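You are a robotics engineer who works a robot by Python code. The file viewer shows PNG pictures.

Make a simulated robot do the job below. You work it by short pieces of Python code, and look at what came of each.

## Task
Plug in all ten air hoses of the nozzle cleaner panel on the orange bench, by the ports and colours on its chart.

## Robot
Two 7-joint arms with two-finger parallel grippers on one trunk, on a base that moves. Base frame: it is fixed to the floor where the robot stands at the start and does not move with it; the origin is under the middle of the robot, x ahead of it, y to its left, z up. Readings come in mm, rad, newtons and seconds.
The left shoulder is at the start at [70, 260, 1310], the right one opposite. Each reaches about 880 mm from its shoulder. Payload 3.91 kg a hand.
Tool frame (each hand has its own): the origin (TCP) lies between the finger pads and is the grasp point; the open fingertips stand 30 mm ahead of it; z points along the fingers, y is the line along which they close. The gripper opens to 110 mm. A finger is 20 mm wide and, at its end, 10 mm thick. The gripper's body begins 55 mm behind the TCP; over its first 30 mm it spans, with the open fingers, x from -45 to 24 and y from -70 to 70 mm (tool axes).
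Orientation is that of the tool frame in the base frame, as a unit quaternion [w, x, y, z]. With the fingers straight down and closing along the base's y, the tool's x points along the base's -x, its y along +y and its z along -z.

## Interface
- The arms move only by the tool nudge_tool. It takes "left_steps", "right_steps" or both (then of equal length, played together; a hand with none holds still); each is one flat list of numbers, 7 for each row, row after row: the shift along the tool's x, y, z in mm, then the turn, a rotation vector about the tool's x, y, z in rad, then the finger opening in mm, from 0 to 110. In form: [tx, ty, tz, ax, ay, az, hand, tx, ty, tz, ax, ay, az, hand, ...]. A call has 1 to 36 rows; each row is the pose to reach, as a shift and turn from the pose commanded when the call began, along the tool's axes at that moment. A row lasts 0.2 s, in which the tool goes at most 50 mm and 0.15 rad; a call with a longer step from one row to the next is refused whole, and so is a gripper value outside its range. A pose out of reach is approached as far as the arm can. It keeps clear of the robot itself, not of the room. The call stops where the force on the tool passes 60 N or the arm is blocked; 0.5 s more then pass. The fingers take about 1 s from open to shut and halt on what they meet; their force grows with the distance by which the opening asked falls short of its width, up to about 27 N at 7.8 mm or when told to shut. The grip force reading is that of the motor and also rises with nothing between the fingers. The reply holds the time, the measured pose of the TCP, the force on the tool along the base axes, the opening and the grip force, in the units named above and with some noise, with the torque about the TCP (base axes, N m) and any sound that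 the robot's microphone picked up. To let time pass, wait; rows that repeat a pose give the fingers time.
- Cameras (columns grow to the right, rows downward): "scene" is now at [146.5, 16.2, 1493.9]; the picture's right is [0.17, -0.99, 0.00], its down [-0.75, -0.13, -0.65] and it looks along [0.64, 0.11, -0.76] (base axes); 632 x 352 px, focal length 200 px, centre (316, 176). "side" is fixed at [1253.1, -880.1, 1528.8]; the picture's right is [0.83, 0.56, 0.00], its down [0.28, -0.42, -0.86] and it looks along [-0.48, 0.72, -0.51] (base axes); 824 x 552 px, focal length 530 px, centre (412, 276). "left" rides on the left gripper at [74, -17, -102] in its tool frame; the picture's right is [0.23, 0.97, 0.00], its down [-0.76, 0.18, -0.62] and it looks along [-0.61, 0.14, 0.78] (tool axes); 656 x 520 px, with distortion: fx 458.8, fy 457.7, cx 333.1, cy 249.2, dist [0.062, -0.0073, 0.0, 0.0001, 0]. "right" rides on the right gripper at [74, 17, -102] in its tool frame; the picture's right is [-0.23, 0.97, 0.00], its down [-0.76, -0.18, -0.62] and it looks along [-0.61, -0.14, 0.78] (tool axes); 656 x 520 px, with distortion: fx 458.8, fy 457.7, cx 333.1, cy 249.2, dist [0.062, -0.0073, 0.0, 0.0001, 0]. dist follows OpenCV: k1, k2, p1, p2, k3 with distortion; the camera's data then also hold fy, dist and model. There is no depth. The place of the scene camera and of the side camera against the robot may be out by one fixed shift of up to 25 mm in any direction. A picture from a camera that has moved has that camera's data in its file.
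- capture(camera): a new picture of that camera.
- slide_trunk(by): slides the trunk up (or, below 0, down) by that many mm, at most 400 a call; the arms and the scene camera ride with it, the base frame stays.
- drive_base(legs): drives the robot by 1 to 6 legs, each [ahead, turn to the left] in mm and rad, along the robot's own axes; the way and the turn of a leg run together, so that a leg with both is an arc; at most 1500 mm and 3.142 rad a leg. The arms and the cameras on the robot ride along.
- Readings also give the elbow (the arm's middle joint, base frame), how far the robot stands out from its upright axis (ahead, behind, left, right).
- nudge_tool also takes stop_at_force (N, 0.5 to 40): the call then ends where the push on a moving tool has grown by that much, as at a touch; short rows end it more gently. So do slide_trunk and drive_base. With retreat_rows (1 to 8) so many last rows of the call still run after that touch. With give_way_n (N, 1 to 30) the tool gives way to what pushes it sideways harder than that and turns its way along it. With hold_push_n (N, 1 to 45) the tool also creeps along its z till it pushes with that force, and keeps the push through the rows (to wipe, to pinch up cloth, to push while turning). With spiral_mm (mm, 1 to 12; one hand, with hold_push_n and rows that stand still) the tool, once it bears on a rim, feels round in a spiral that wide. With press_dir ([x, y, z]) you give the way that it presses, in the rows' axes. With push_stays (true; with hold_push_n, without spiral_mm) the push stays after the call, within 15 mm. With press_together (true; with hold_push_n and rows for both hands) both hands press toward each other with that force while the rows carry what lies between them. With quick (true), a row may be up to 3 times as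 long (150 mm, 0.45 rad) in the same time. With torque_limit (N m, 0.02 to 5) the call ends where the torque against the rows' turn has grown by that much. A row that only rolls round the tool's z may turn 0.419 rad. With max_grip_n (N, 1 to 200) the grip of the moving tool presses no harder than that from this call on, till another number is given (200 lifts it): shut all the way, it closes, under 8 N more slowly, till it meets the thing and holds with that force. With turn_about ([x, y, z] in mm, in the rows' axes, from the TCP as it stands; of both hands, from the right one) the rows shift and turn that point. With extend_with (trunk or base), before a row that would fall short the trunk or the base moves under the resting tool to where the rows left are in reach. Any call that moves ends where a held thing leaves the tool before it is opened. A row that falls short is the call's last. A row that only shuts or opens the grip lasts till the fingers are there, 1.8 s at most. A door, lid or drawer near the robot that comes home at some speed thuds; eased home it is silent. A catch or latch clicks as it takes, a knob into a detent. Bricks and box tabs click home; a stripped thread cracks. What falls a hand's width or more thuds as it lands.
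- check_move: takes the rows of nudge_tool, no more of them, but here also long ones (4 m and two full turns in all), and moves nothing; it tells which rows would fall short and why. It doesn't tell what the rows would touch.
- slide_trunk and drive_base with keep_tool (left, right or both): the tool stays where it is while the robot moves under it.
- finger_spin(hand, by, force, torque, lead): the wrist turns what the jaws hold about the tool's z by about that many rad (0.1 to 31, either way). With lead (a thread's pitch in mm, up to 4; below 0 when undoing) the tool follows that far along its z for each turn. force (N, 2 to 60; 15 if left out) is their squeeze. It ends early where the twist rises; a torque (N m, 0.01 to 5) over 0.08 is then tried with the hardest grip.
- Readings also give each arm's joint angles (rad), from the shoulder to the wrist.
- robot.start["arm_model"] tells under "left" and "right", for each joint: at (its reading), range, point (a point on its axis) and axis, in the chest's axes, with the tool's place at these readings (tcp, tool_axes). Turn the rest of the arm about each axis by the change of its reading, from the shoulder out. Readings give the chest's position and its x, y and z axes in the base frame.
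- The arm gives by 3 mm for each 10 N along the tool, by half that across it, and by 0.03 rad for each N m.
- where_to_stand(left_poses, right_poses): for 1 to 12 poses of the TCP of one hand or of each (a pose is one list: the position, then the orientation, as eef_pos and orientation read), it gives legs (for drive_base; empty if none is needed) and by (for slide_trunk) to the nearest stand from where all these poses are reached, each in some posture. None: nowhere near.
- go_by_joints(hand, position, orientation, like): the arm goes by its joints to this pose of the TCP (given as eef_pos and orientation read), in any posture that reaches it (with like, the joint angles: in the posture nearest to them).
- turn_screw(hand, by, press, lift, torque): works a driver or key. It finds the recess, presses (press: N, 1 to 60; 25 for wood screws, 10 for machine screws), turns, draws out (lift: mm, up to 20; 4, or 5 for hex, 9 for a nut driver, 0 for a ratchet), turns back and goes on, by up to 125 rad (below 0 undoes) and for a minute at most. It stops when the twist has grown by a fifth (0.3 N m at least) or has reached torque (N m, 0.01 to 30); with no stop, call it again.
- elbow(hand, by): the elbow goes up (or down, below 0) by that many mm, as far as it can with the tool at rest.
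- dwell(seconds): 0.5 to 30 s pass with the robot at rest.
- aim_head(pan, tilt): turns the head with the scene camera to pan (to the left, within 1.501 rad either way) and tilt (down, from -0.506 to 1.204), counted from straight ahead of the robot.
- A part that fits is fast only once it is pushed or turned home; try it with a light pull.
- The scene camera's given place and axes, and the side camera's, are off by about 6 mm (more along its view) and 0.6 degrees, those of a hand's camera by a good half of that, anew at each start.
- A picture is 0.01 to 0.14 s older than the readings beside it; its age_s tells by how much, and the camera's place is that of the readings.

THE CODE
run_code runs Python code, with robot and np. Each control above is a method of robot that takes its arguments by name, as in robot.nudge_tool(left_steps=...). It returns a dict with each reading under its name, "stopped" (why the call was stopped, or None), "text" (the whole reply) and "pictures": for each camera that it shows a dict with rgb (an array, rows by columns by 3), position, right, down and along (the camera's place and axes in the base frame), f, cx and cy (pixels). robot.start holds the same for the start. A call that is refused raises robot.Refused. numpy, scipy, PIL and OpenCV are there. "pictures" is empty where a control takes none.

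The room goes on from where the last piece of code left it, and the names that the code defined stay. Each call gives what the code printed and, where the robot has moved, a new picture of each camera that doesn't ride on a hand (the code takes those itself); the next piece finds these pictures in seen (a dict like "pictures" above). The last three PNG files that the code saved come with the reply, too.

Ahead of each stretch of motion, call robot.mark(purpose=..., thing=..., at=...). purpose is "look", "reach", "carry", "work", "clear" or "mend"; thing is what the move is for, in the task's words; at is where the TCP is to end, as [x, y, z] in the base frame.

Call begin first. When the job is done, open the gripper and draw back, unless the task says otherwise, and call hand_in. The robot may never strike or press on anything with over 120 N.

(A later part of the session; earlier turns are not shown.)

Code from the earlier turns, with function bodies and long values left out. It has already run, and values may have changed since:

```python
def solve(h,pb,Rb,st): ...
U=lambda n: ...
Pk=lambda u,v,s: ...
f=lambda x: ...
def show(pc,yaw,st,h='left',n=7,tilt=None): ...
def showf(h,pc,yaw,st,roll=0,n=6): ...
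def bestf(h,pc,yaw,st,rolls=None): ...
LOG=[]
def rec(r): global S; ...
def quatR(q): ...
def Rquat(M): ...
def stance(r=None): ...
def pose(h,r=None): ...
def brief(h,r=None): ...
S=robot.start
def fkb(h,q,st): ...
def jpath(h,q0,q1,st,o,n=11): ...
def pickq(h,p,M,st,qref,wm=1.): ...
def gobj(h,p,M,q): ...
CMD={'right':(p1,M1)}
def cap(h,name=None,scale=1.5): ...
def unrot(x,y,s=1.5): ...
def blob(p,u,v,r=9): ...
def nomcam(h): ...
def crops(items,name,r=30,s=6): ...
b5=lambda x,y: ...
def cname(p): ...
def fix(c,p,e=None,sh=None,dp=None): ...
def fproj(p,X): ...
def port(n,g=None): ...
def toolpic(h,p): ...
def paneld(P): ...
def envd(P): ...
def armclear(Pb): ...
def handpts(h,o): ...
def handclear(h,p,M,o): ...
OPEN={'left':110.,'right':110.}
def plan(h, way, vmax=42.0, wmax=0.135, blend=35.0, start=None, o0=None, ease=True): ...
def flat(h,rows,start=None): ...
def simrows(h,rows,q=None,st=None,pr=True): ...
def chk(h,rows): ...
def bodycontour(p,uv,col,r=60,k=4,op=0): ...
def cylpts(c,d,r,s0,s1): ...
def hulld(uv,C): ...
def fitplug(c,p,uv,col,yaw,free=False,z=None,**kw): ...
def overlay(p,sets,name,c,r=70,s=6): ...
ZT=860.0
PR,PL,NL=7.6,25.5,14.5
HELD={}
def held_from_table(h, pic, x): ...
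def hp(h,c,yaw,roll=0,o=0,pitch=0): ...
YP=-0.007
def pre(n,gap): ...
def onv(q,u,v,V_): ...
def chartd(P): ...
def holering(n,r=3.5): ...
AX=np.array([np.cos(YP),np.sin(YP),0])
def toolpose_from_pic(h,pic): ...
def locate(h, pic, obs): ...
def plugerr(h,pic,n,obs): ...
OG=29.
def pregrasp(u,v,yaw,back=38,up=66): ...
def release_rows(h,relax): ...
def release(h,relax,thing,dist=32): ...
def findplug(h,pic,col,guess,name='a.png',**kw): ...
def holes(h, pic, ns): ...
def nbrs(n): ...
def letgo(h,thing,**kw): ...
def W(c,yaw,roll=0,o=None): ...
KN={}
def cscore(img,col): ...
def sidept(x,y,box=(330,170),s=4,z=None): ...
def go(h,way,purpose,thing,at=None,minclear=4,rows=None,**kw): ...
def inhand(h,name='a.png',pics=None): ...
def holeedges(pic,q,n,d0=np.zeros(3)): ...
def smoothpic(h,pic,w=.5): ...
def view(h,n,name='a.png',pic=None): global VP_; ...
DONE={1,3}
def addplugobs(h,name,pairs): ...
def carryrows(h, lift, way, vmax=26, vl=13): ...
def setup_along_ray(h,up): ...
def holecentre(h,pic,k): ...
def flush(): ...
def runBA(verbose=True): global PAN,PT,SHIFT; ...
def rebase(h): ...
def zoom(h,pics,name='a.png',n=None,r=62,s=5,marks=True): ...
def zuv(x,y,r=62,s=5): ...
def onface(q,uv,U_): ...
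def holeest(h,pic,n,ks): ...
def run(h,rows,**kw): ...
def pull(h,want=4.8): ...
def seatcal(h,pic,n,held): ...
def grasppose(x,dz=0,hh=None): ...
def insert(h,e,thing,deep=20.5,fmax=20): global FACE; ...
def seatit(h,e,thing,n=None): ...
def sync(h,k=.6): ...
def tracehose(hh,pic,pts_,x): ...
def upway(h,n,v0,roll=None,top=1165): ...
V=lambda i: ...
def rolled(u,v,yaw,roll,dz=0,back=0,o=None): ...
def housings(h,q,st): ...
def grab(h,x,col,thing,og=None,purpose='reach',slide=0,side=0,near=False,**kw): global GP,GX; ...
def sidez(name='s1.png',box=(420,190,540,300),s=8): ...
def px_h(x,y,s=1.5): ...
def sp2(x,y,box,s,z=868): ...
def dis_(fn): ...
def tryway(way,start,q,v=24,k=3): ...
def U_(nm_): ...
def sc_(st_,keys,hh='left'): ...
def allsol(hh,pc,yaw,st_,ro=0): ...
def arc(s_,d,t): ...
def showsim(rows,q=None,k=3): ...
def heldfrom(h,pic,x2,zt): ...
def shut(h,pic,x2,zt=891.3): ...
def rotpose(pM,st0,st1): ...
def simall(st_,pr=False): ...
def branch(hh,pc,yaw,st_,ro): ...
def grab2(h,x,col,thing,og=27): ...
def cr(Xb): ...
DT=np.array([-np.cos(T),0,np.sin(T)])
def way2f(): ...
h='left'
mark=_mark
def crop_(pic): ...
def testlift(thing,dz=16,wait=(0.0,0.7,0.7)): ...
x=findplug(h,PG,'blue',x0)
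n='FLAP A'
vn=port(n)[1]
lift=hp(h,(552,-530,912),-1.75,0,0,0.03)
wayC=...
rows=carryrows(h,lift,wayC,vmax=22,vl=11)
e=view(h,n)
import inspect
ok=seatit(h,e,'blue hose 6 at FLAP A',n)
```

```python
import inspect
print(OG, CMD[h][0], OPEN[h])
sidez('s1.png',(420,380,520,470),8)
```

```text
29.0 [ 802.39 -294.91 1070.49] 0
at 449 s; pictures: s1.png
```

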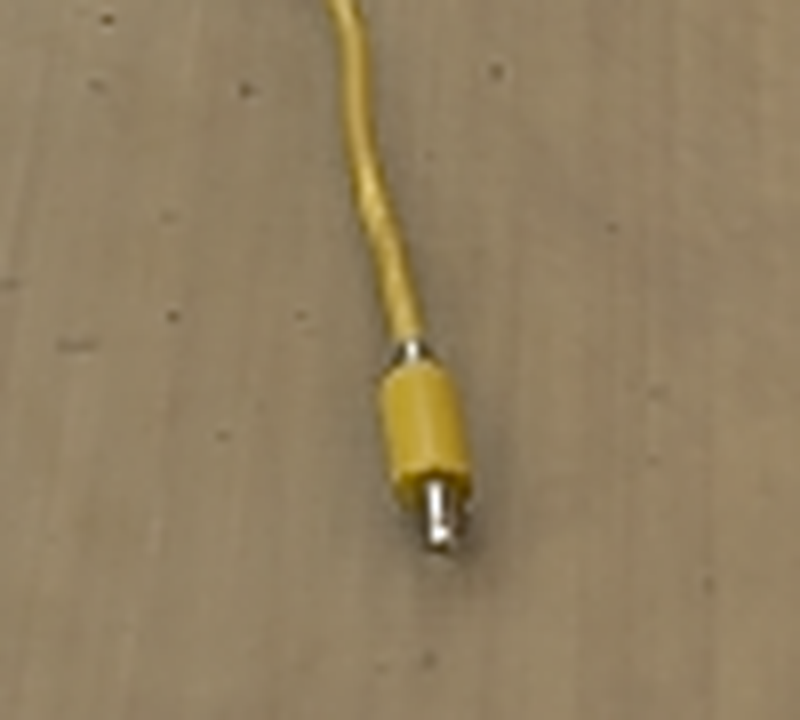

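```python
print(sidept(425,420,(420,380,520,470),8))
x0=KN['yel4 R'].copy()
p,M=CMD[h]; st=(p+AX*2.1-M[:,2]*32,M)
print(st[0])
wayR=[W((770,-360,1095),-0.4,-0.15),W((770,-520,1030),-1.0,-0.08),W((775,-640,965),-1.3),pregrasp(*x0,back=30,up=52)]
rr=plan(h,wayR,start=st,o0=27)
o=showsim(rr,k=1)
```

```text
[ 781.88 -720.85  867.6 ]
[ 798.4  -290.13 1101.54]
sim rows 14 ok True minmargin 0.20 clear arm/chart/panel/table [ 93. 152.  14.  51.] qend [ 1.19  0.38 -1.58  0.83 -1.03 -0.1   1.28] elb [ 650. -453. 1288.]
0 [ 793. -301. 1105.] [ 1.18  1.45 -1.34  1.76 -1.18 -0.12  2.43] True [101. 152.  14. 210.]
1 [ 783. -322. 1111.] [ 1.2   1.43 -1.33  1.8  -1.21 -0.11  2.36] True [104. 158.  22. 216.]
2 [ 773. -344. 1116.] [ 1.22  1.4  -1.32  1.84 -1.25 -0.1   2.3 ] True [108. 166.  30. 222.]
3 [ 767. -371. 1113.] [ 1.22  1.34 -1.32  1.84 -1.26 -0.1   2.22] True [117. 178.  34. 219.]
4 [ 768. -405. 1100.] [ 1.22  1.26 -1.34  1.8  -1.26 -0.13  2.14] True [112. 196.  37. 206.]
5 [ 768. -440. 1086.] [ 1.22  1.16 -1.36  1.75 -1.26 -0.14  2.04] True [100. 217.  47. 192.]
6 [ 768. -474. 1072.] [ 1.23  1.07 -1.38  1.69 -1.26 -0.16  1.93] True [ 93. 241.  55. 178.]
7 [ 769. -510. 1057.] [ 1.23  0.97 -1.4   1.6  -1.25 -0.16  1.81] True [ 96. 268.  81. 164.]
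8 [ 770. -546. 1039.] [ 1.23  0.86 -1.43  1.51 -1.23 -0.18  1.71] True [111. 298. 102. 146.]
9 [ 772. -581. 1020.] [ 1.23  0.76 -1.46  1.4  -1.19 -0.2   1.61] True [124. 330. 132. 127.]
10 [ 773. -617. 1000.] [ 1.23  0.65 -1.5   1.27 -1.16 -0.19  1.5 ] True [131. 364. 163. 109.]
11 [ 774. -650.  977.] [ 1.22  0.54 -1.53  1.11 -1.11 -0.17  1.4 ] True [142. 397. 168.  86.]
12 [ 775. -680.  950.] [ 1.2   0.42 -1.57  0.91 -1.05 -0.13  1.31] True [160. 429. 167.  59.]
13 [ 776. -689.  942.] [ 1.19  0.38 -1.58  0.83 -1.03 -0.1   1.28] True [169. 438. 166.  51.]
at 449 s; pictures: none, as the robot has not moved
```

```python
pg,Mg=grasppose(x0,hh=h)
o=simrows(h,rr+plan(h,[(pg,Mg,27)],start=rr[-1][:2],o0=29)); print(np.round(o[-1][0],2),o[-1][1])
assert all(k[1] for k in o)
letgo(h,'blue hose 6 at FLAP A'); sync(h)
n='FLAP B'; vn=port(n)[1]
r=go(h,wayR,'reach','free plug of yellow hose 9'); sync(h)
PG=cap(h); x=findplug(h,PG,'yellow',x0)
```

```text
sim rows 17 ok True minmargin 0.20 clear arm/chart/panel/table [ 93. 152.  14.  -1.] qend [ 1.15  0.04 -2.11  0.24 -0.79  0.43  1.38] elb [ 581. -550. 1253.]
[ 1.15  0.04 -2.11  0.24 -0.79  0.43  1.38] True
left t 450.6 stop None p [ 797.9 -290.5 1100.2] err [-0.5 -0.3 -1.3] F [-0.4  0.6 -0.3] open 26.7 q [ 1.16  1.46 -1.33  1.74 -1.17 -0.13  2.46] elb [ 589.  -83. 1398.]
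sim rows 14 ok True minmargin 0.20 clear arm/chart/panel/table [ 93. 151.  14.  51.] qend [ 1.19  0.37 -1.58  0.82 -1.04 -0.1   1.27] elb [ 649. -453. 1287.]
left t 453.9 stop None p [ 777.9 -688.   942.8] err [2.2 0.8 0.7] F [0.1 0.5 0. ] open 28.6 q [ 1.21  0.37 -1.62  0.83 -1.02 -0.07  1.29] elb [ 652. -453. 1290.]
plug [ 781.13 -723.61   -1.42] rms 0.66
at 454 s; pictures: scene, side, a.png
```

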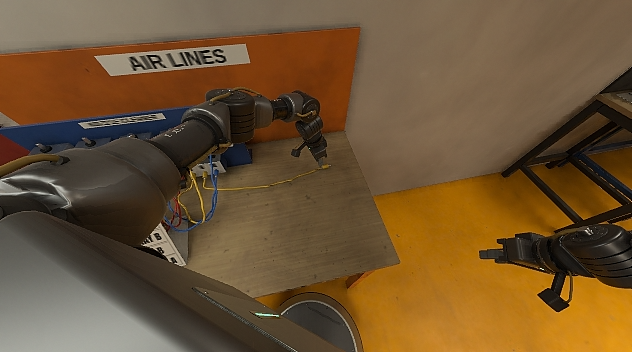

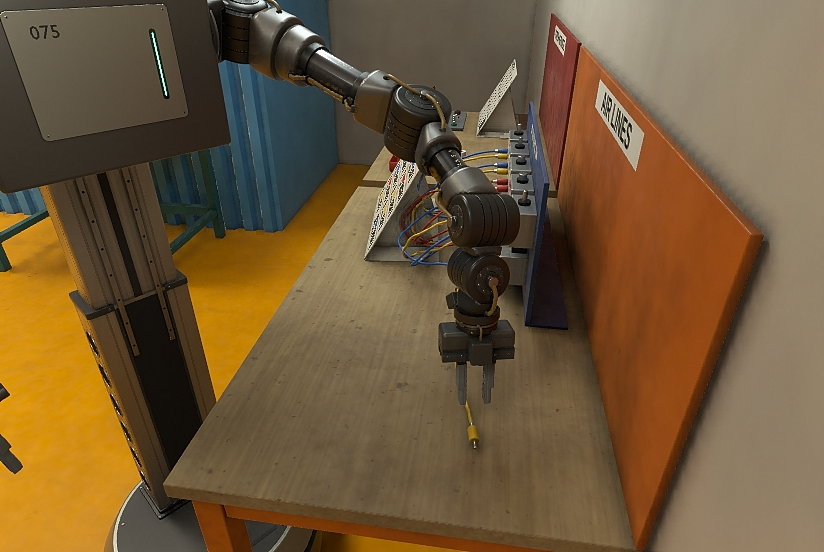

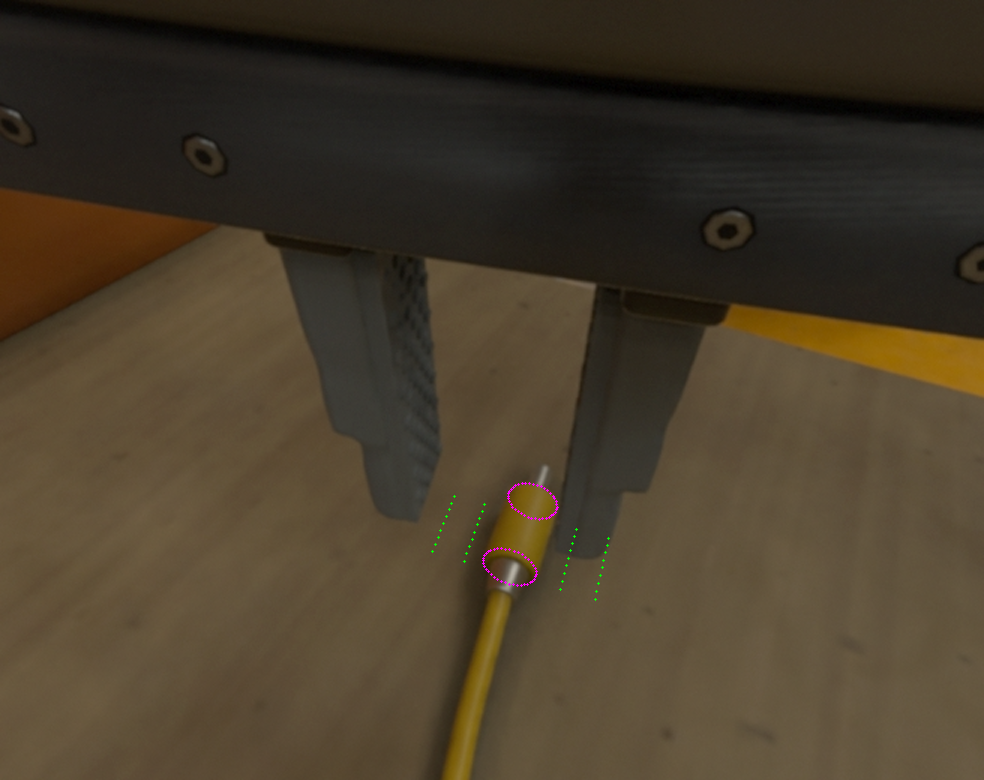

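```python
pg,Mg=grasppose(x,hh=h);d=np.array([np.cos(x[2]),np.sin(x[2]),0])
rows=plan(h,[(pg+[0,0,30]-5*d,Mg,27),(pg+[0,0,7],Mg,27)],blend=18)+[(pg+[0,0,2.5],Mg,27),(pg,Mg,27),(pg+[0,0,-2],Mg,27)]
o=showsim(rows,k=1)
print(robot.check_move(left_steps=flat(h,rows))['text'])
print(robot.check_move(left_steps=flat(h,rows+[(pg+[0,0,-8],Mg,27),(pg+[0,0,-15],Mg,27),(pg+[0,0,-25],Mg,27)]))['text'])
print({k:v for k,v in S.items() if 'chest' in k})
print([j['range'] for j in robot.start['arm_model']['left']['joints']] if 'joints' in robot.start['arm_model']['left'] else robot.start['arm_model']['left'].keys())
```

```text
sim rows 6 ok True minmargin 0.20 clear arm/chart/panel/table [170. 450. 161.  -3.] qend [ 1.16  0.04 -2.18  0.24 -0.75  0.49  1.36] elb [ 579. -550. 1250.]
0 [ 778. -700.  932.] [ 1.21  0.31 -1.65  0.7  -1.   -0.02  1.22] True [174. 450. 163.  41.]
1 [ 780. -717.  906.] [ 1.17  0.1  -1.8   0.29 -0.94  0.22  1.09] True [176. 469. 162.  15.]
2 [ 780. -719.  897.] [ 1.17  0.05 -2.03  0.23 -0.84  0.4   1.23] True [176. 473. 161.   6.]
3 [ 780. -719.  893.] [ 1.16  0.05 -2.11  0.24 -0.8   0.45  1.29] True [175. 473. 161.   1.]
4 [ 780. -719.  890.] [ 1.16  0.04 -2.15  0.24 -0.77  0.47  1.33] True [172. 473. 161.  -1.]
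5 [ 780. -719.  888.] [ 1.16  0.04 -2.18  0.24 -0.75  0.49  1.36] True [170. 472. 161.  -3.]
every row is in reach
every row is in reach
{'chest position': [307.5, -414.0, 1419.4], 'chest axes': [[0.9803, -0.1976, 0.0001], [0.1976, 0.9803, -0.0002], [0.0, 0.0002, 1.0]]}
dict_keys(['at', 'range', 'point', 'axis', 'slides', 'tcp', 'tool_axes'])
at 454 s; pictures: scene, side
```

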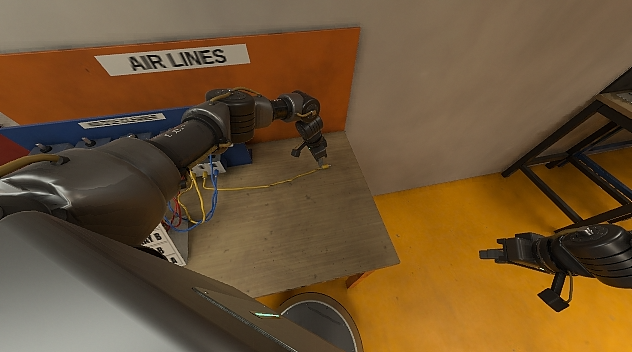

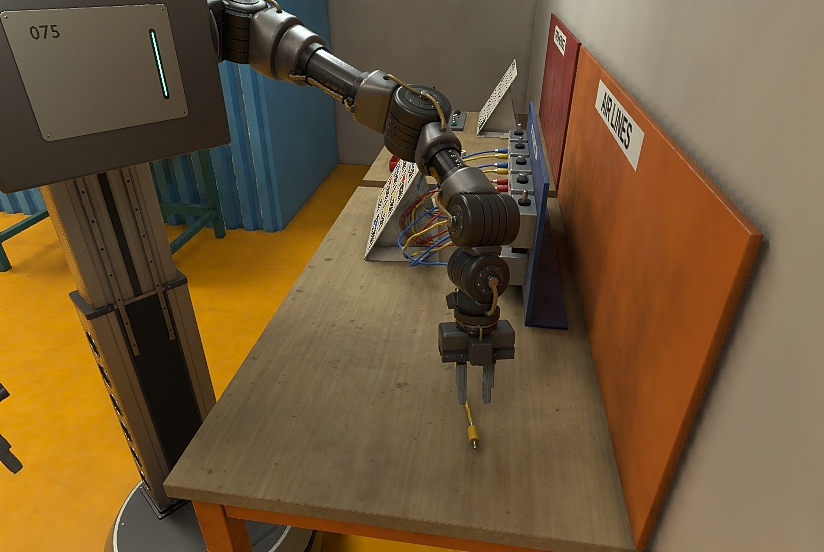

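```python
st0=list(stance()); print(st0)
Hs=HELD[h].copy()
def wayF(c0,yaw0):
    lift=hp(h,c0+[-4,12,42],yaw0,0,0,0.10)
    way=[hp(h,(765,-650,965),-1.25,-0.03,0,0.15),hp(h,(750,-540,1025),-0.85,-0.1,0,0.15),hp(h,(748,-430,1052),-0.35,-0.15,0,0.10),hp(h,(765,-360,1050),-0.06,-0.15,0,0.02),hp(h,pre(n,11)+[0,-2,0],YP,-0.15)]
    return lift,way
for dz in (0,-25,-35):
    st=list(st0);st[3]+=dz
    print('dz',dz)
    o=simrows(h,rows,st=st)
    c0=np.array([x[0],x[1],ZT+PR]);lift,way=wayF(c0,x[2])
    rc=plan(h,[lift]+way,start=(pg,Mg),o0=0,vmax=22)
    o2=simrows(h,rc,q=o[-1][0],st=st)
    o3=simrows(h,[hp(h,pre(n,-14),YP,-0.15)],q=o2[-1][0],st=st)
print(pre(n,11),port(n))
```

```text
[np.float64(101.0792285783917), np.float64(-505.70271855112395), np.float64(-0.6404739298612181), np.float64(1419.4)]
dz 0
sim rows 6 ok True minmargin 0.20 clear arm/chart/panel/table [170. 450. 161.  -3.] qend [ 1.16  0.04 -2.18  0.24 -0.75  0.49  1.36] elb [ 579. -550. 1250.]
sim rows 22 ok False minmargin 0.02 clear arm/chart/panel/table [ -6. 167.  22.   9.] qend [ 1.28  0.74 -1.08  0.05 -1.45 -0.13  1.45] elb [ 685. -324. 1348.]
sim rows 1 ok False minmargin 0.02 clear arm/chart/panel/table [ 18. 183.  -3. 177.] qend [ 1.32  0.73 -1.27  0.05 -1.45  0.03  1.49] elb [ 686. -330. 1355.]
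dz -25
sim rows 6 ok True minmargin 0.31 clear arm/chart/panel/table [170. 450. 161.  -3.] qend [ 1.19  0.12 -1.78  0.35 -0.96  0.18  1.1 ] elb [ 603. -534. 1247.]
sim rows 22 ok True minmargin 0.21 clear arm/chart/panel/table [ 94. 167.  22.   9.] qend [ 1.06  1.36 -1.18  1.82 -1.26 -0.22  2.61] elb [ 610. -106. 1352.]
sim rows 1 ok True minmargin 0.20 clear arm/chart/panel/table [ 78. 183.  -3. 177.] qend [ 1.08  1.33 -1.18  1.7  -1.27 -0.2   2.53] elb [ 617. -116. 1349.]
dz -35
sim rows 6 ok True minmargin 0.40 clear arm/chart/panel/table [169. 450. 161.  -3.] qend [ 1.2   0.17 -1.73  0.45 -0.98  0.12  1.12] elb [ 615. -520. 1244.]
sim rows 22 ok True minmargin 0.20 clear arm/chart/panel/table [ 94. 167.  22.   9.] qend [ 1.16  1.37 -1.27  1.83 -1.26 -0.2   2.63] elb [ 610. -106. 1351.]
sim rows 1 ok True minmargin 0.20 clear arm/chart/panel/table [ 78. 183.  -3. 177.] qend [ 1.18  1.34 -1.27  1.72 -1.27 -0.18  2.55] elb [ 617. -116. 1348.]
[ 787.02 -346.04 1045.11] [ 825.27 -346.31 1045.11]
at 454 s; pictures: none, as the robot has not moved
```

```python
for nn in ['MOTOR B','SPRAY B','FLAP A','FLAP B']:
    for ro in (-0.15,-0.05,0,0.1):
        p_,M_,_=hp(h,pre(nn,-13.2),YP,ro)
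        print(nn,ro,np.round(handclear(h,p_,M_,14),1),np.round(handclear(h,p_,M_,26),1))
sidez('s1.png',(480,150,560,240),9)
```

```text
MOTOR B -0.15 [ 69.8  -4.3 176.2] [ 69.8  -4.3 175.3]
MOTOR B -0.05 [ 68.2  -4.2 177.8] [ 68.2  -4.2 177.5]
MOTOR B 0 [ 67.2  -4.2 178.7] [ 67.2  -4.2 178.7]
MOTOR B 0.1 [ 64.9  -4.2 177. ] [ 64.9  -4.2 176.4]
SPRAY B -0.15 [ 85.4  -3.5 176.2] [ 85.4  -3.5 175.3]
SPRAY B -0.05 [ 92.8  -3.4 177.8] [ 92.8  -3.4 177.5]
SPRAY B 0 [ 96.5  -3.4 178.7] [ 96.5  -3.4 178.7]
SPRAY B 0.1 [104.2  -3.3 177. ] [104.2  -3.3 176.4]
FLAP A -0.15 [144.4  -3.  176.2] [144.4  -3.  175.3]
FLAP A -0.05 [154.5  -2.9 177.8] [154.5  -2.9 177.5]
FLAP A 0 [159.6  -2.9 178.7] [159.6  -2.9 178.7]
FLAP A 0.1 [169.5  -2.8 177. ] [169.5  -2.8 176.4]
FLAP B -0.15 [182.2  -2.7 176.2] [182.2  -2.7 175.3]
FLAP B -0.05 [191.4  -2.6 177.8] [191.4  -2.6 177.5]
FLAP B 0 [195.4  -2.6 178.7] [195.4  -2.6 178.7]
FLAP B 0.1 [203.1   3.2 177. ] [203.1   3.2 176.4]
at 454 s; pictures: s1.png
```

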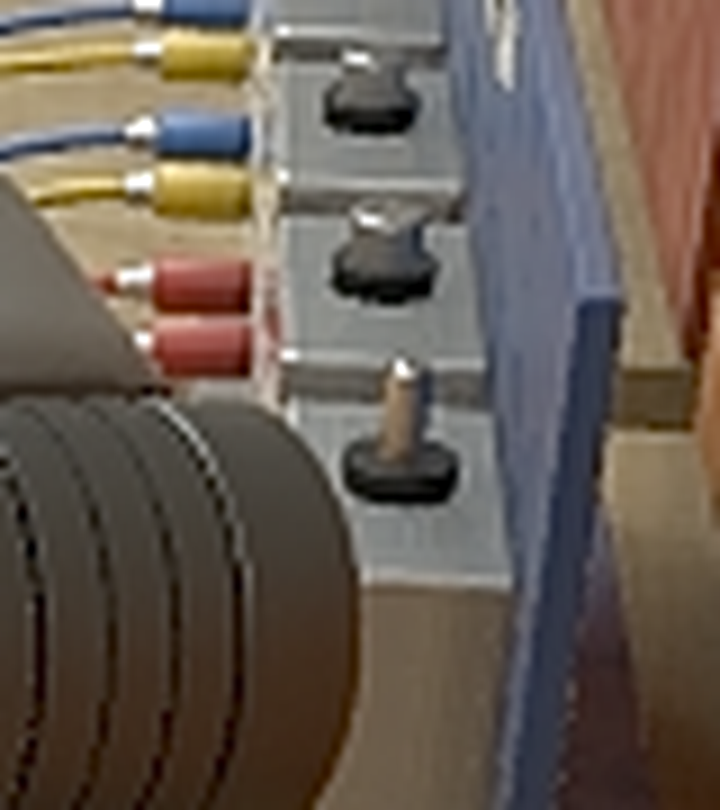

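```python
thing='free plug of yellow hose 9'
pg,Mg=grasppose(x,hh=h)
mark('reach',thing,pg)
r=robot.slide_trunk(by=-26); print(r['text'][:300]); 
```

```text
time: 455.0
left_eef_pos: [995.8, -290.2, 916.6]
left_orientation: [0.087, 0.431, 0.897, -0.04]
left_wrist_force: [0.0, 0.2, 0.6]
left_ft_torque: [-0.02, -0.03, 0.0]
left_opening: 28.6
left_grip_force: 0.1
left_joint angles: [1.22, 0.375, -1.649, 0.836, -1.009, -0.058, 1.312]
left_elbow: [781.9, -13
at 455 s; pictures: scene, side
```

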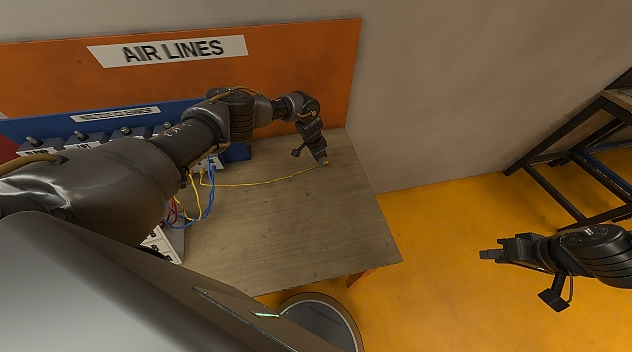

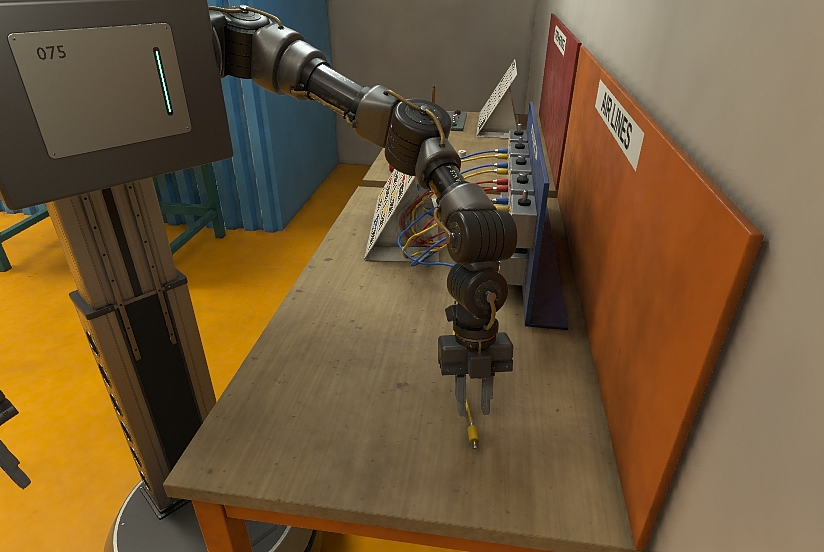

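```python
rec(r)
for hh in ('left','right'):
    print(hh,CMD[hh][0],pose(hh)[0])
CMD['left']=(CMD['left'][0]+[0,0,-26],CMD['left'][1]); CMD['right']=pose('right'); sync(h)
print(CMD[h][0],stance())
PG=cap(h); x=findplug(h,PG,'yellow',x)
```

```text
left [ 777.34 -688.22  942.63] [ 776.27 -687.93  916.6 ]
right [  267.99 -1026.82  1070.2 ] [  268.25 -1026.5   1045.3 ]
[ 776.7  -688.04  916.61] (np.float64(99.19052858868139), np.float64(-505.25237163055255), np.float64(-0.6405719546057975), np.float64(1393.6))
plug [ 781.61 -724.88   -1.42] rms 0.65
at 455 s; pictures: a.png
```

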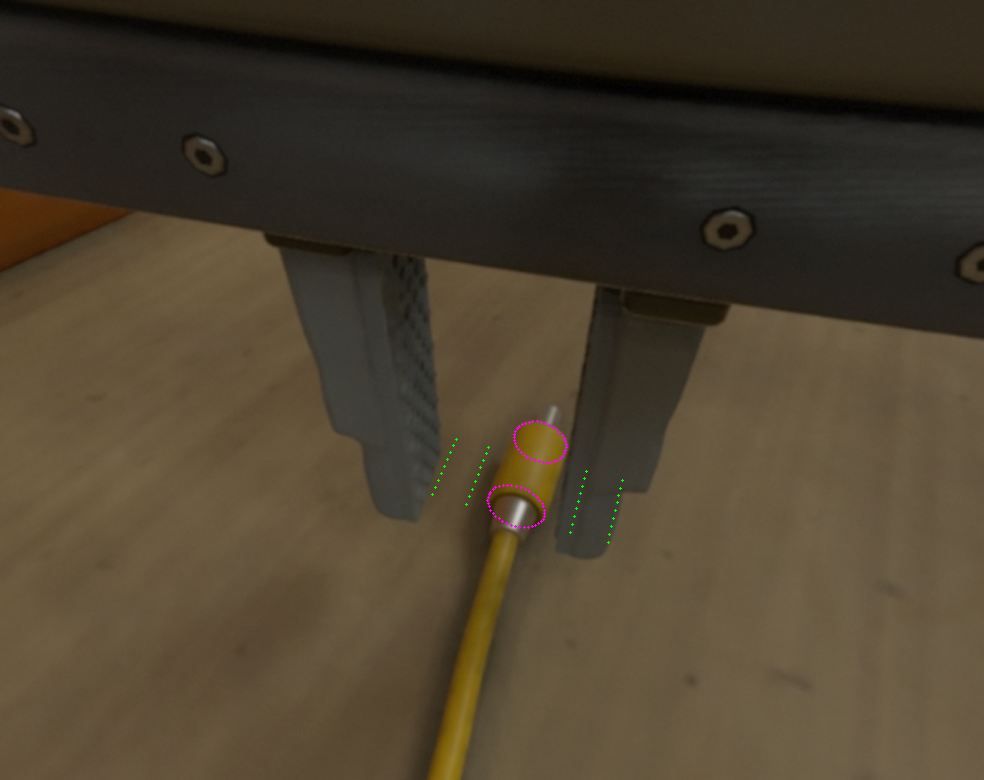

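```python
src=inspect.getsource(grab2).replace('def grab2','def grab3').replace('pg+[0,0,30]-5*d','pg+[0,0,21]-5*d')
exec(src)
x2=grab3(h,x,'yellow',thing)
print(HELD[h],HELD[h]@DT)
```

```text
sim rows 3 ok True minmargin 0.28 clear arm/chart/panel/table [172. 474. 161.  -1.] qend [ 1.2   0.11 -1.82  0.32 -0.95  0.23  1.11] elb [ 597. -540. 1247.]
left t 456.4 stop None p [ 781.7 -722.6  892. ] err [ 0.8 -2.2  1.9] F [-0.4 -0.2  1.9] open 26.2 q [ 1.21  0.13 -1.85  0.39 -0.92  0.23  1.17] elb [ 604. -533. 1253.]
plug [ 782.54 -724.9    -1.41] rms 0.77
in tool [ 2.06 -0.24 24.97] s 2.75
shift -2.854706054738754
left t 457.3 stop None p [ 780.7 -718.7  890.5] err [ 0.2 -1.1  1.4] F [1.2 0.9 4.3] open 26.1 q [ 1.21  0.16 -1.83  0.43 -0.93  0.2   1.17] elb [ 607. -524. 1252.]
plug [ 781.   -723.99   -1.41] rms 0.73
in tool [-1.12 -0.94 25.58] s 5.98
left t 458.1 stop None p [ 779.3 -719.7  890.8] err [-1.2 -2.1  1.7] F [-1.  -0.6  4.4] open 14.5 q [ 1.21  0.16 -1.83  0.44 -0.93  0.19  1.17] elb [ 614. -525. 1251.]
[-1.12  0.   25.58] 5.9807157619165725
at 458 s; pictures: scene, side, b.png, a.png
```

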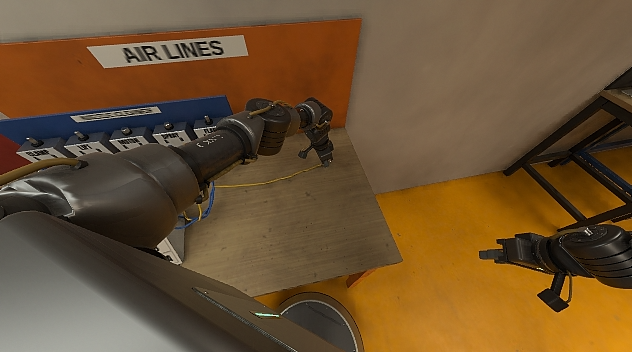

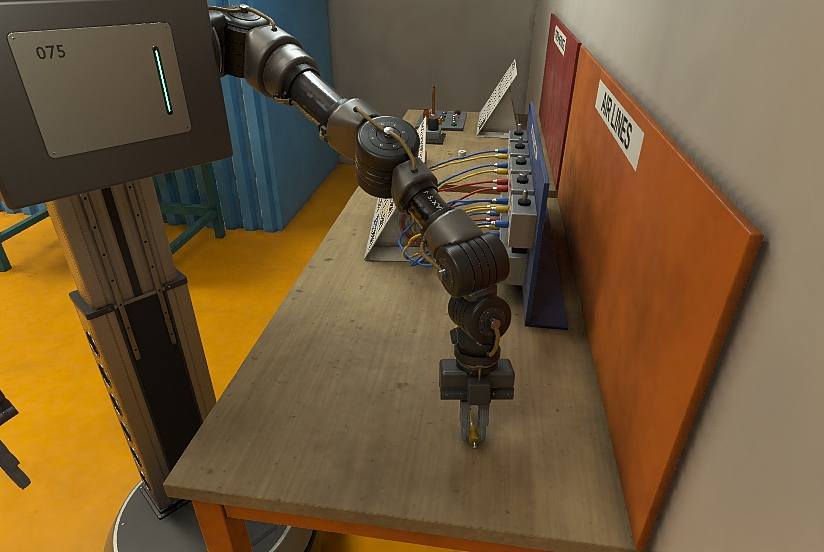

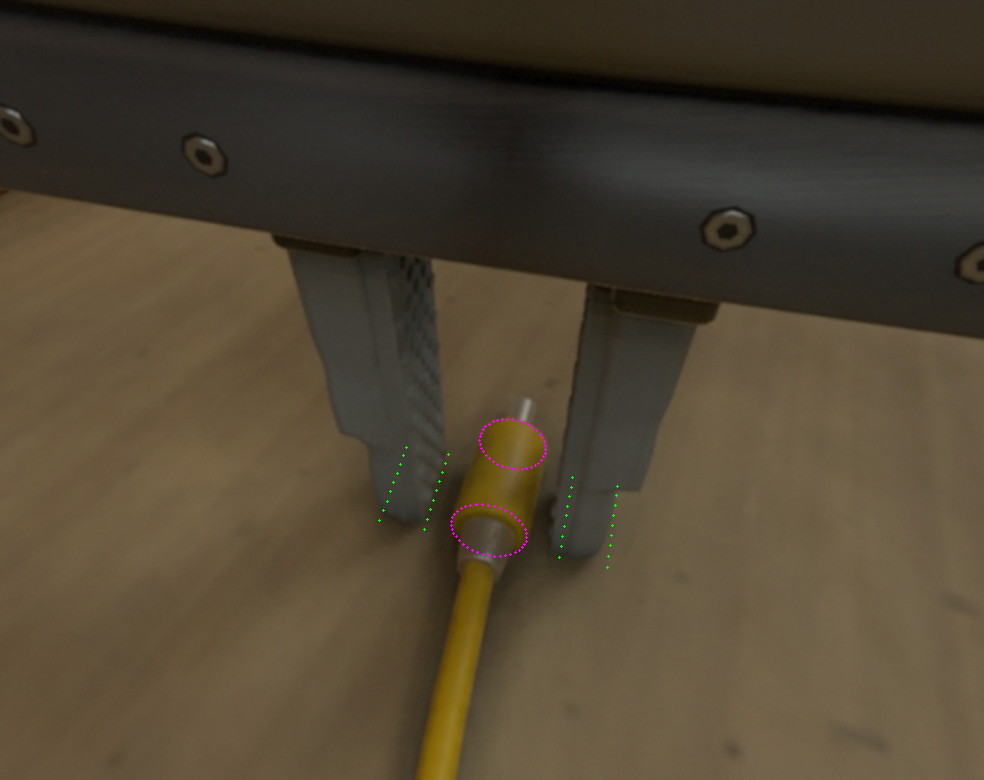

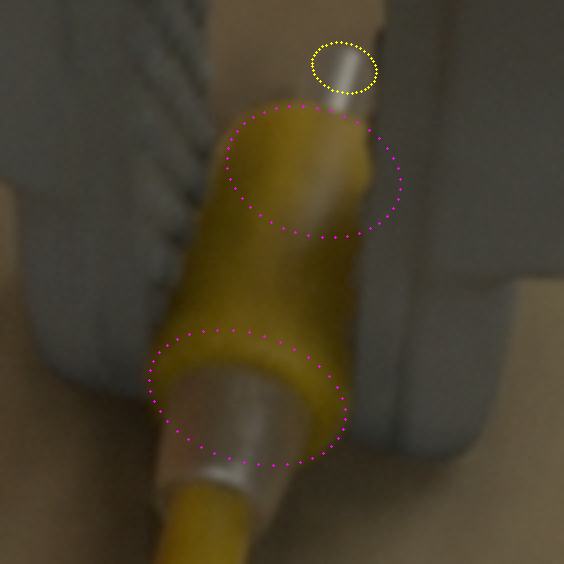

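```python
print([(l['time'],l['left_opening'],l['left_grip_force']) for l in LOG[-14:]])
r=testlift('yellow hose 9 to FLAP B',wait=(0.0,0.5))
inhand(h)
```

```text
[(437.6, 26.6, 0.0), (438.4, 26.6, 0.0), (439.0, 13.6, 26.8), (439.9, 13.6, 27.0), (445.0, 13.6, 27.2), (446.9, 13.6, 26.3), (448.2, 13.6, 27.2), (448.9, 13.6, 26.7), (450.6, 26.7, 0.1), (453.9, 28.6, 0.1), (455.0, 28.6, 0.1), (456.4, 26.2, 0.1), (457.3, 26.1, 0.0), (458.1, 14.5, 26.6)]
left t 459.0 stop None p [ 781.3 -718.3  907.1] err [ 0.8 -0.7  2. ] F [ 0.2 -0.4 -0.1] open 14.5 q [ 1.23  0.21 -1.78  0.54 -0.96  0.13  1.19] elb [ 623. -512. 1262.]
[(459.0, 14.5), (459.0, 14.5)]
at 459 s; pictures: scene, side, c.png, a.png
```

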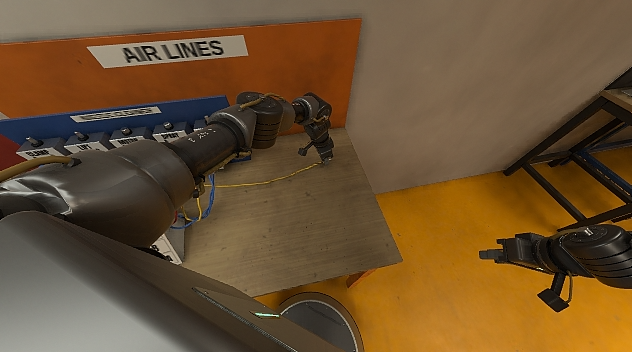

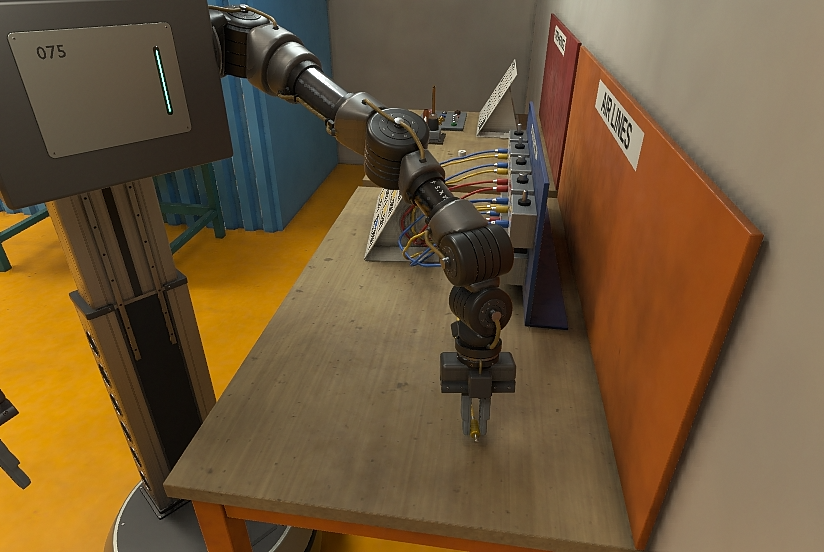

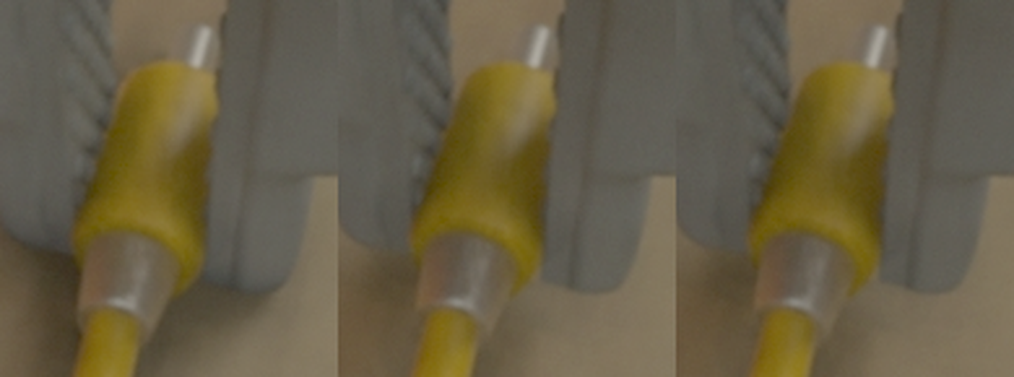

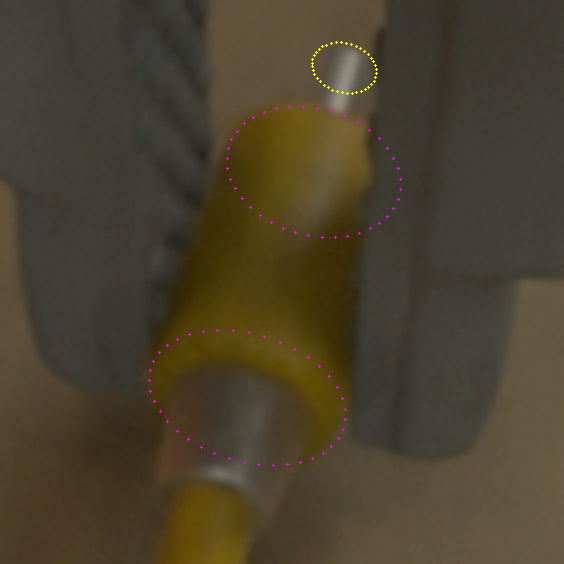

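```python
for hh in ('left','right'):
    seq=[];cur=[]
    for l in LOG:
        if l.get(hh+'_grip_force',0)>15: cur.append((l['time'],l[hh+'_opening']))
        elif cur: seq.append(cur);cur=[]
    if cur: seq.append(cur)
    for c in seq: print(hh,c[0][0],[k[1] for k in c])
p,M=CMD[h]; c0=p+M@HELD[h]; print(c0)
lift=hp(h,c0+[-4,14,28],x2[2]+0.03,0,0,0.10)
way=[hp(h,(764,-648,965),-1.25,-0.03,0,0.15),hp(h,(748,-540,1022),-0.85,-0.1,0,0.15),hp(h,(746,-435,1050),-0.35,-0.15,0,0.10),hp(h,(764,-362,1049),-0.06,-0.15,0,0.02),hp(h,pre(n,11)+[0,-2,0],YP,-0.15)]
rows=carryrows(h,lift,way,vmax=22,vl=11); wayC=[lift]+way
o=showsim(rows,k=2)
```

```text
left 90.1 [13.8, 13.8, 13.8, 13.8, 13.8, 13.8, 13.8, 13.8]
left 113.6 [13.6, 13.6, 13.6, 13.6, 13.6]
left 133.2 [13.9, 13.9, 13.9, 13.9, 13.9]
left 291.6 [13.7, 13.7, 13.7, 13.7, 13.7]
left 313.9 [14.1, 13.7, 13.7, 13.7, 13.7]
left 335.2 [13.7, 13.7, 13.7, 13.7, 13.7]
left 355.1 [13.6]
left 357.4 [13.7, 13.5, 13.5, 13.5, 13.5]
left 414.4 [14.0, 0.0]
left 419.9 [13.9, 13.9, 13.8, 13.8, 13.8, 13.8]
left 439.0 [13.6, 13.6, 13.6, 13.6, 13.6, 13.6]
left 458.1 [14.5, 14.5]
right 22.5 [13.6, 13.9, 13.9, 13.9, 13.9]
right 40.1 [13.4, 13.4, 13.4, 13.4]
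right 54.7 [13.8, 0.0]
right 60.4 [13.7, 13.5, 13.6, 13.5, 13.5]
right 162.3 [14.0, 14.0, 14.0, 13.8, 13.8]
right 179.8 [14.0, 14.0, 13.8, 13.8, 13.8]
right 195.5 [13.7, 13.6, 13.7, 13.7, 13.7, 13.7, 13.7]
right 215.1 [13.8, 13.8, 13.8, 13.8, 13.8]
right 233.0 [13.8, 0.0]
right 239.9 [13.7, 14.0, 13.6, 13.7, 13.7, 13.7]
right 259.2 [13.6, 13.6, 13.6, 13.6, 13.6, 13.6]
right 382.0 [13.7, 0.3]
right 388.0 [13.7, 13.9, 13.9, 13.6, 13.9, 13.9, 13.9]
[ 781.39 -723.45  880.2 ]
sim rows 23 ok True minmargin 0.26 clear arm/chart/panel/table [ 98. 167.  21.  22.] qend [ 1.23  1.37 -1.4   1.82 -1.21 -0.2   2.62] elb [ 612. -107. 1364.]
0 [ 779. -712.  913.] [ 1.23  0.3  -1.71  0.71 -0.96  0.04  1.23] True [176. 461. 163.  22.]
2 [ 776. -701.  930.] [ 1.23  0.42 -1.65  0.93 -0.95 -0.05  1.31] True [158. 444. 167.  38.]
4 [ 771. -682.  949.] [ 1.23  0.53 -1.6   1.12 -0.95 -0.12  1.4 ] True [137. 421. 171.  58.]
6 [ 765. -653.  976.] [ 1.23  0.66 -1.55  1.33 -0.98 -0.18  1.51] True [125. 388. 178.  84.]
8 [ 758. -617. 1000.] [ 1.23  0.78 -1.51  1.51 -1.02 -0.23  1.67] True [120. 352. 158. 108.]
10 [ 751. -579. 1020.] [ 1.23  0.89 -1.47  1.66 -1.06 -0.27  1.85] True [122. 317. 136. 128.]
12 [ 745. -540. 1040.] [ 1.23  1.   -1.44  1.8  -1.1  -0.29  2.03] True [127. 286. 113. 148.]
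14 [ 742. -499. 1055.] [ 1.23  1.1  -1.42  1.9  -1.13 -0.31  2.23] True [122. 259.  95. 162.]
16 [ 741. -457. 1066.] [ 1.23  1.2  -1.41  1.97 -1.17 -0.32  2.43] True [116. 235.  64. 173.]
18 [ 744. -414. 1073.] [ 1.23  1.29 -1.4   2.   -1.19 -0.3   2.57] True [112. 203.  60. 181.]
20 [ 756. -372. 1073.] [ 1.23  1.36 -1.4   1.95 -1.21 -0.26  2.65] True [102. 174.  44. 181.]
22 [ 781. -344. 1070.] [ 1.23  1.37 -1.4   1.82 -1.21 -0.2   2.62] True [ 98. 167.  21. 177.]
at 459 s; pictures: none, as the robot has not moved
```

```python
r=go(h,wayC,'carry','yellow hose 9 to FLAP B',rows=rows); sync(h); e=view(h,n); print(e)
```

```text
sim rows 23 ok True minmargin 0.26 clear arm/chart/panel/table [ 98. 167.  21.  22.] qend [ 1.23  1.37 -1.4   1.82 -1.21 -0.2   2.62] elb [ 612. -107. 1364.]
left t 464.1 stop None p [ 783.2 -344.7 1070.2] err [ 2.2 -0.4  0.5] F [-0.  -1.2  0.1] open 14.5 q [ 1.21  1.37 -1.36  1.82 -1.22 -0.2   2.62] elb [ 613. -108. 1362.]
reading-cmd [-0.55 -1.69 -0.77]
edges {'FLAP B': 28}
shift [ 0.12 -1.11  0.19  0.05] tip->hole [9.66 2.03 0.1 ] axis [1.0, -0.007, 0.002]
[9.66 2.03 0.1 ]
at 464 s; pictures: scene, side, a.png
```

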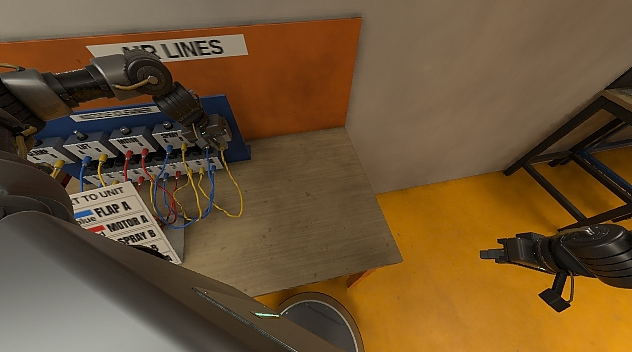

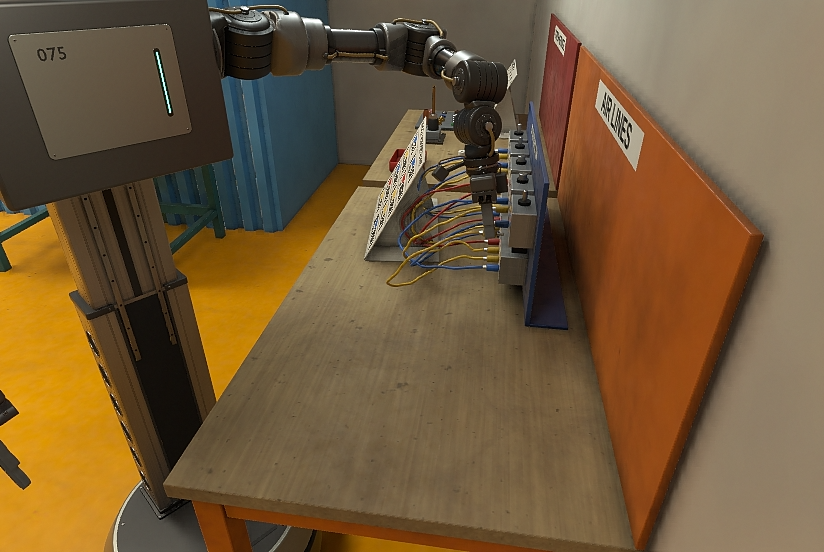

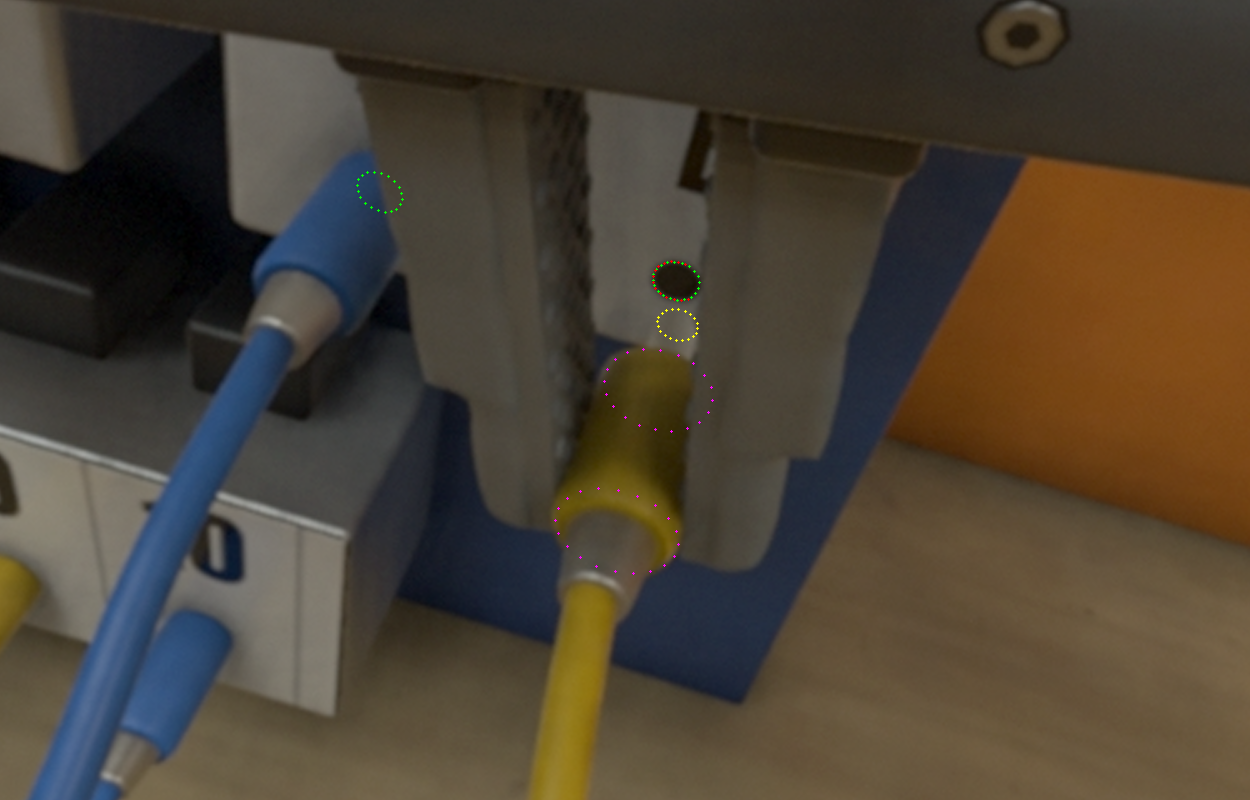

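```python
ok=seatit(h,e,'yellow hose 9 at FLAP B'); print(ok)
if ok: DONE.add(n)
pic=cap(h,'a.png')
```

```text
left t 466.0 stop None p [ 796.6 -342.7 1070.3] err [-2.7 -0.1  0.1] F [-4.2 -2.2  0.6] open 14.5 q [ 1.21  1.35 -1.35  1.75 -1.22 -0.18  2.57] elb [ 614. -112. 1359.]
depth [ 4.28 -0.17  0.11]
left t 467.4 stop None p [ 806.8 -344.6 1070.3] err [-6.  -1.9  0.1] F [-11.1  -1.5   0.7] open 14.5 q [ 1.22  1.33 -1.36  1.68 -1.22 -0.16  2.52] elb [ 620. -119. 1360.]
{'heard': 'snap'}
depth [14.47 -2.01  0.11] heard snap
left t 468.1 stop None p [ 806.4 -344.7 1069.8] err [ 2.9 -2.1 -0.4] F [5.6 0.6 0.5] open 14.5 q [ 1.21  1.34 -1.35  1.72 -1.21 -0.18  2.55] elb [ 618. -116. 1362.]
pull 5.6 N, moved -0.4 mm
HOLDS
True
at 468 s; pictures: scene, side, a.png
```

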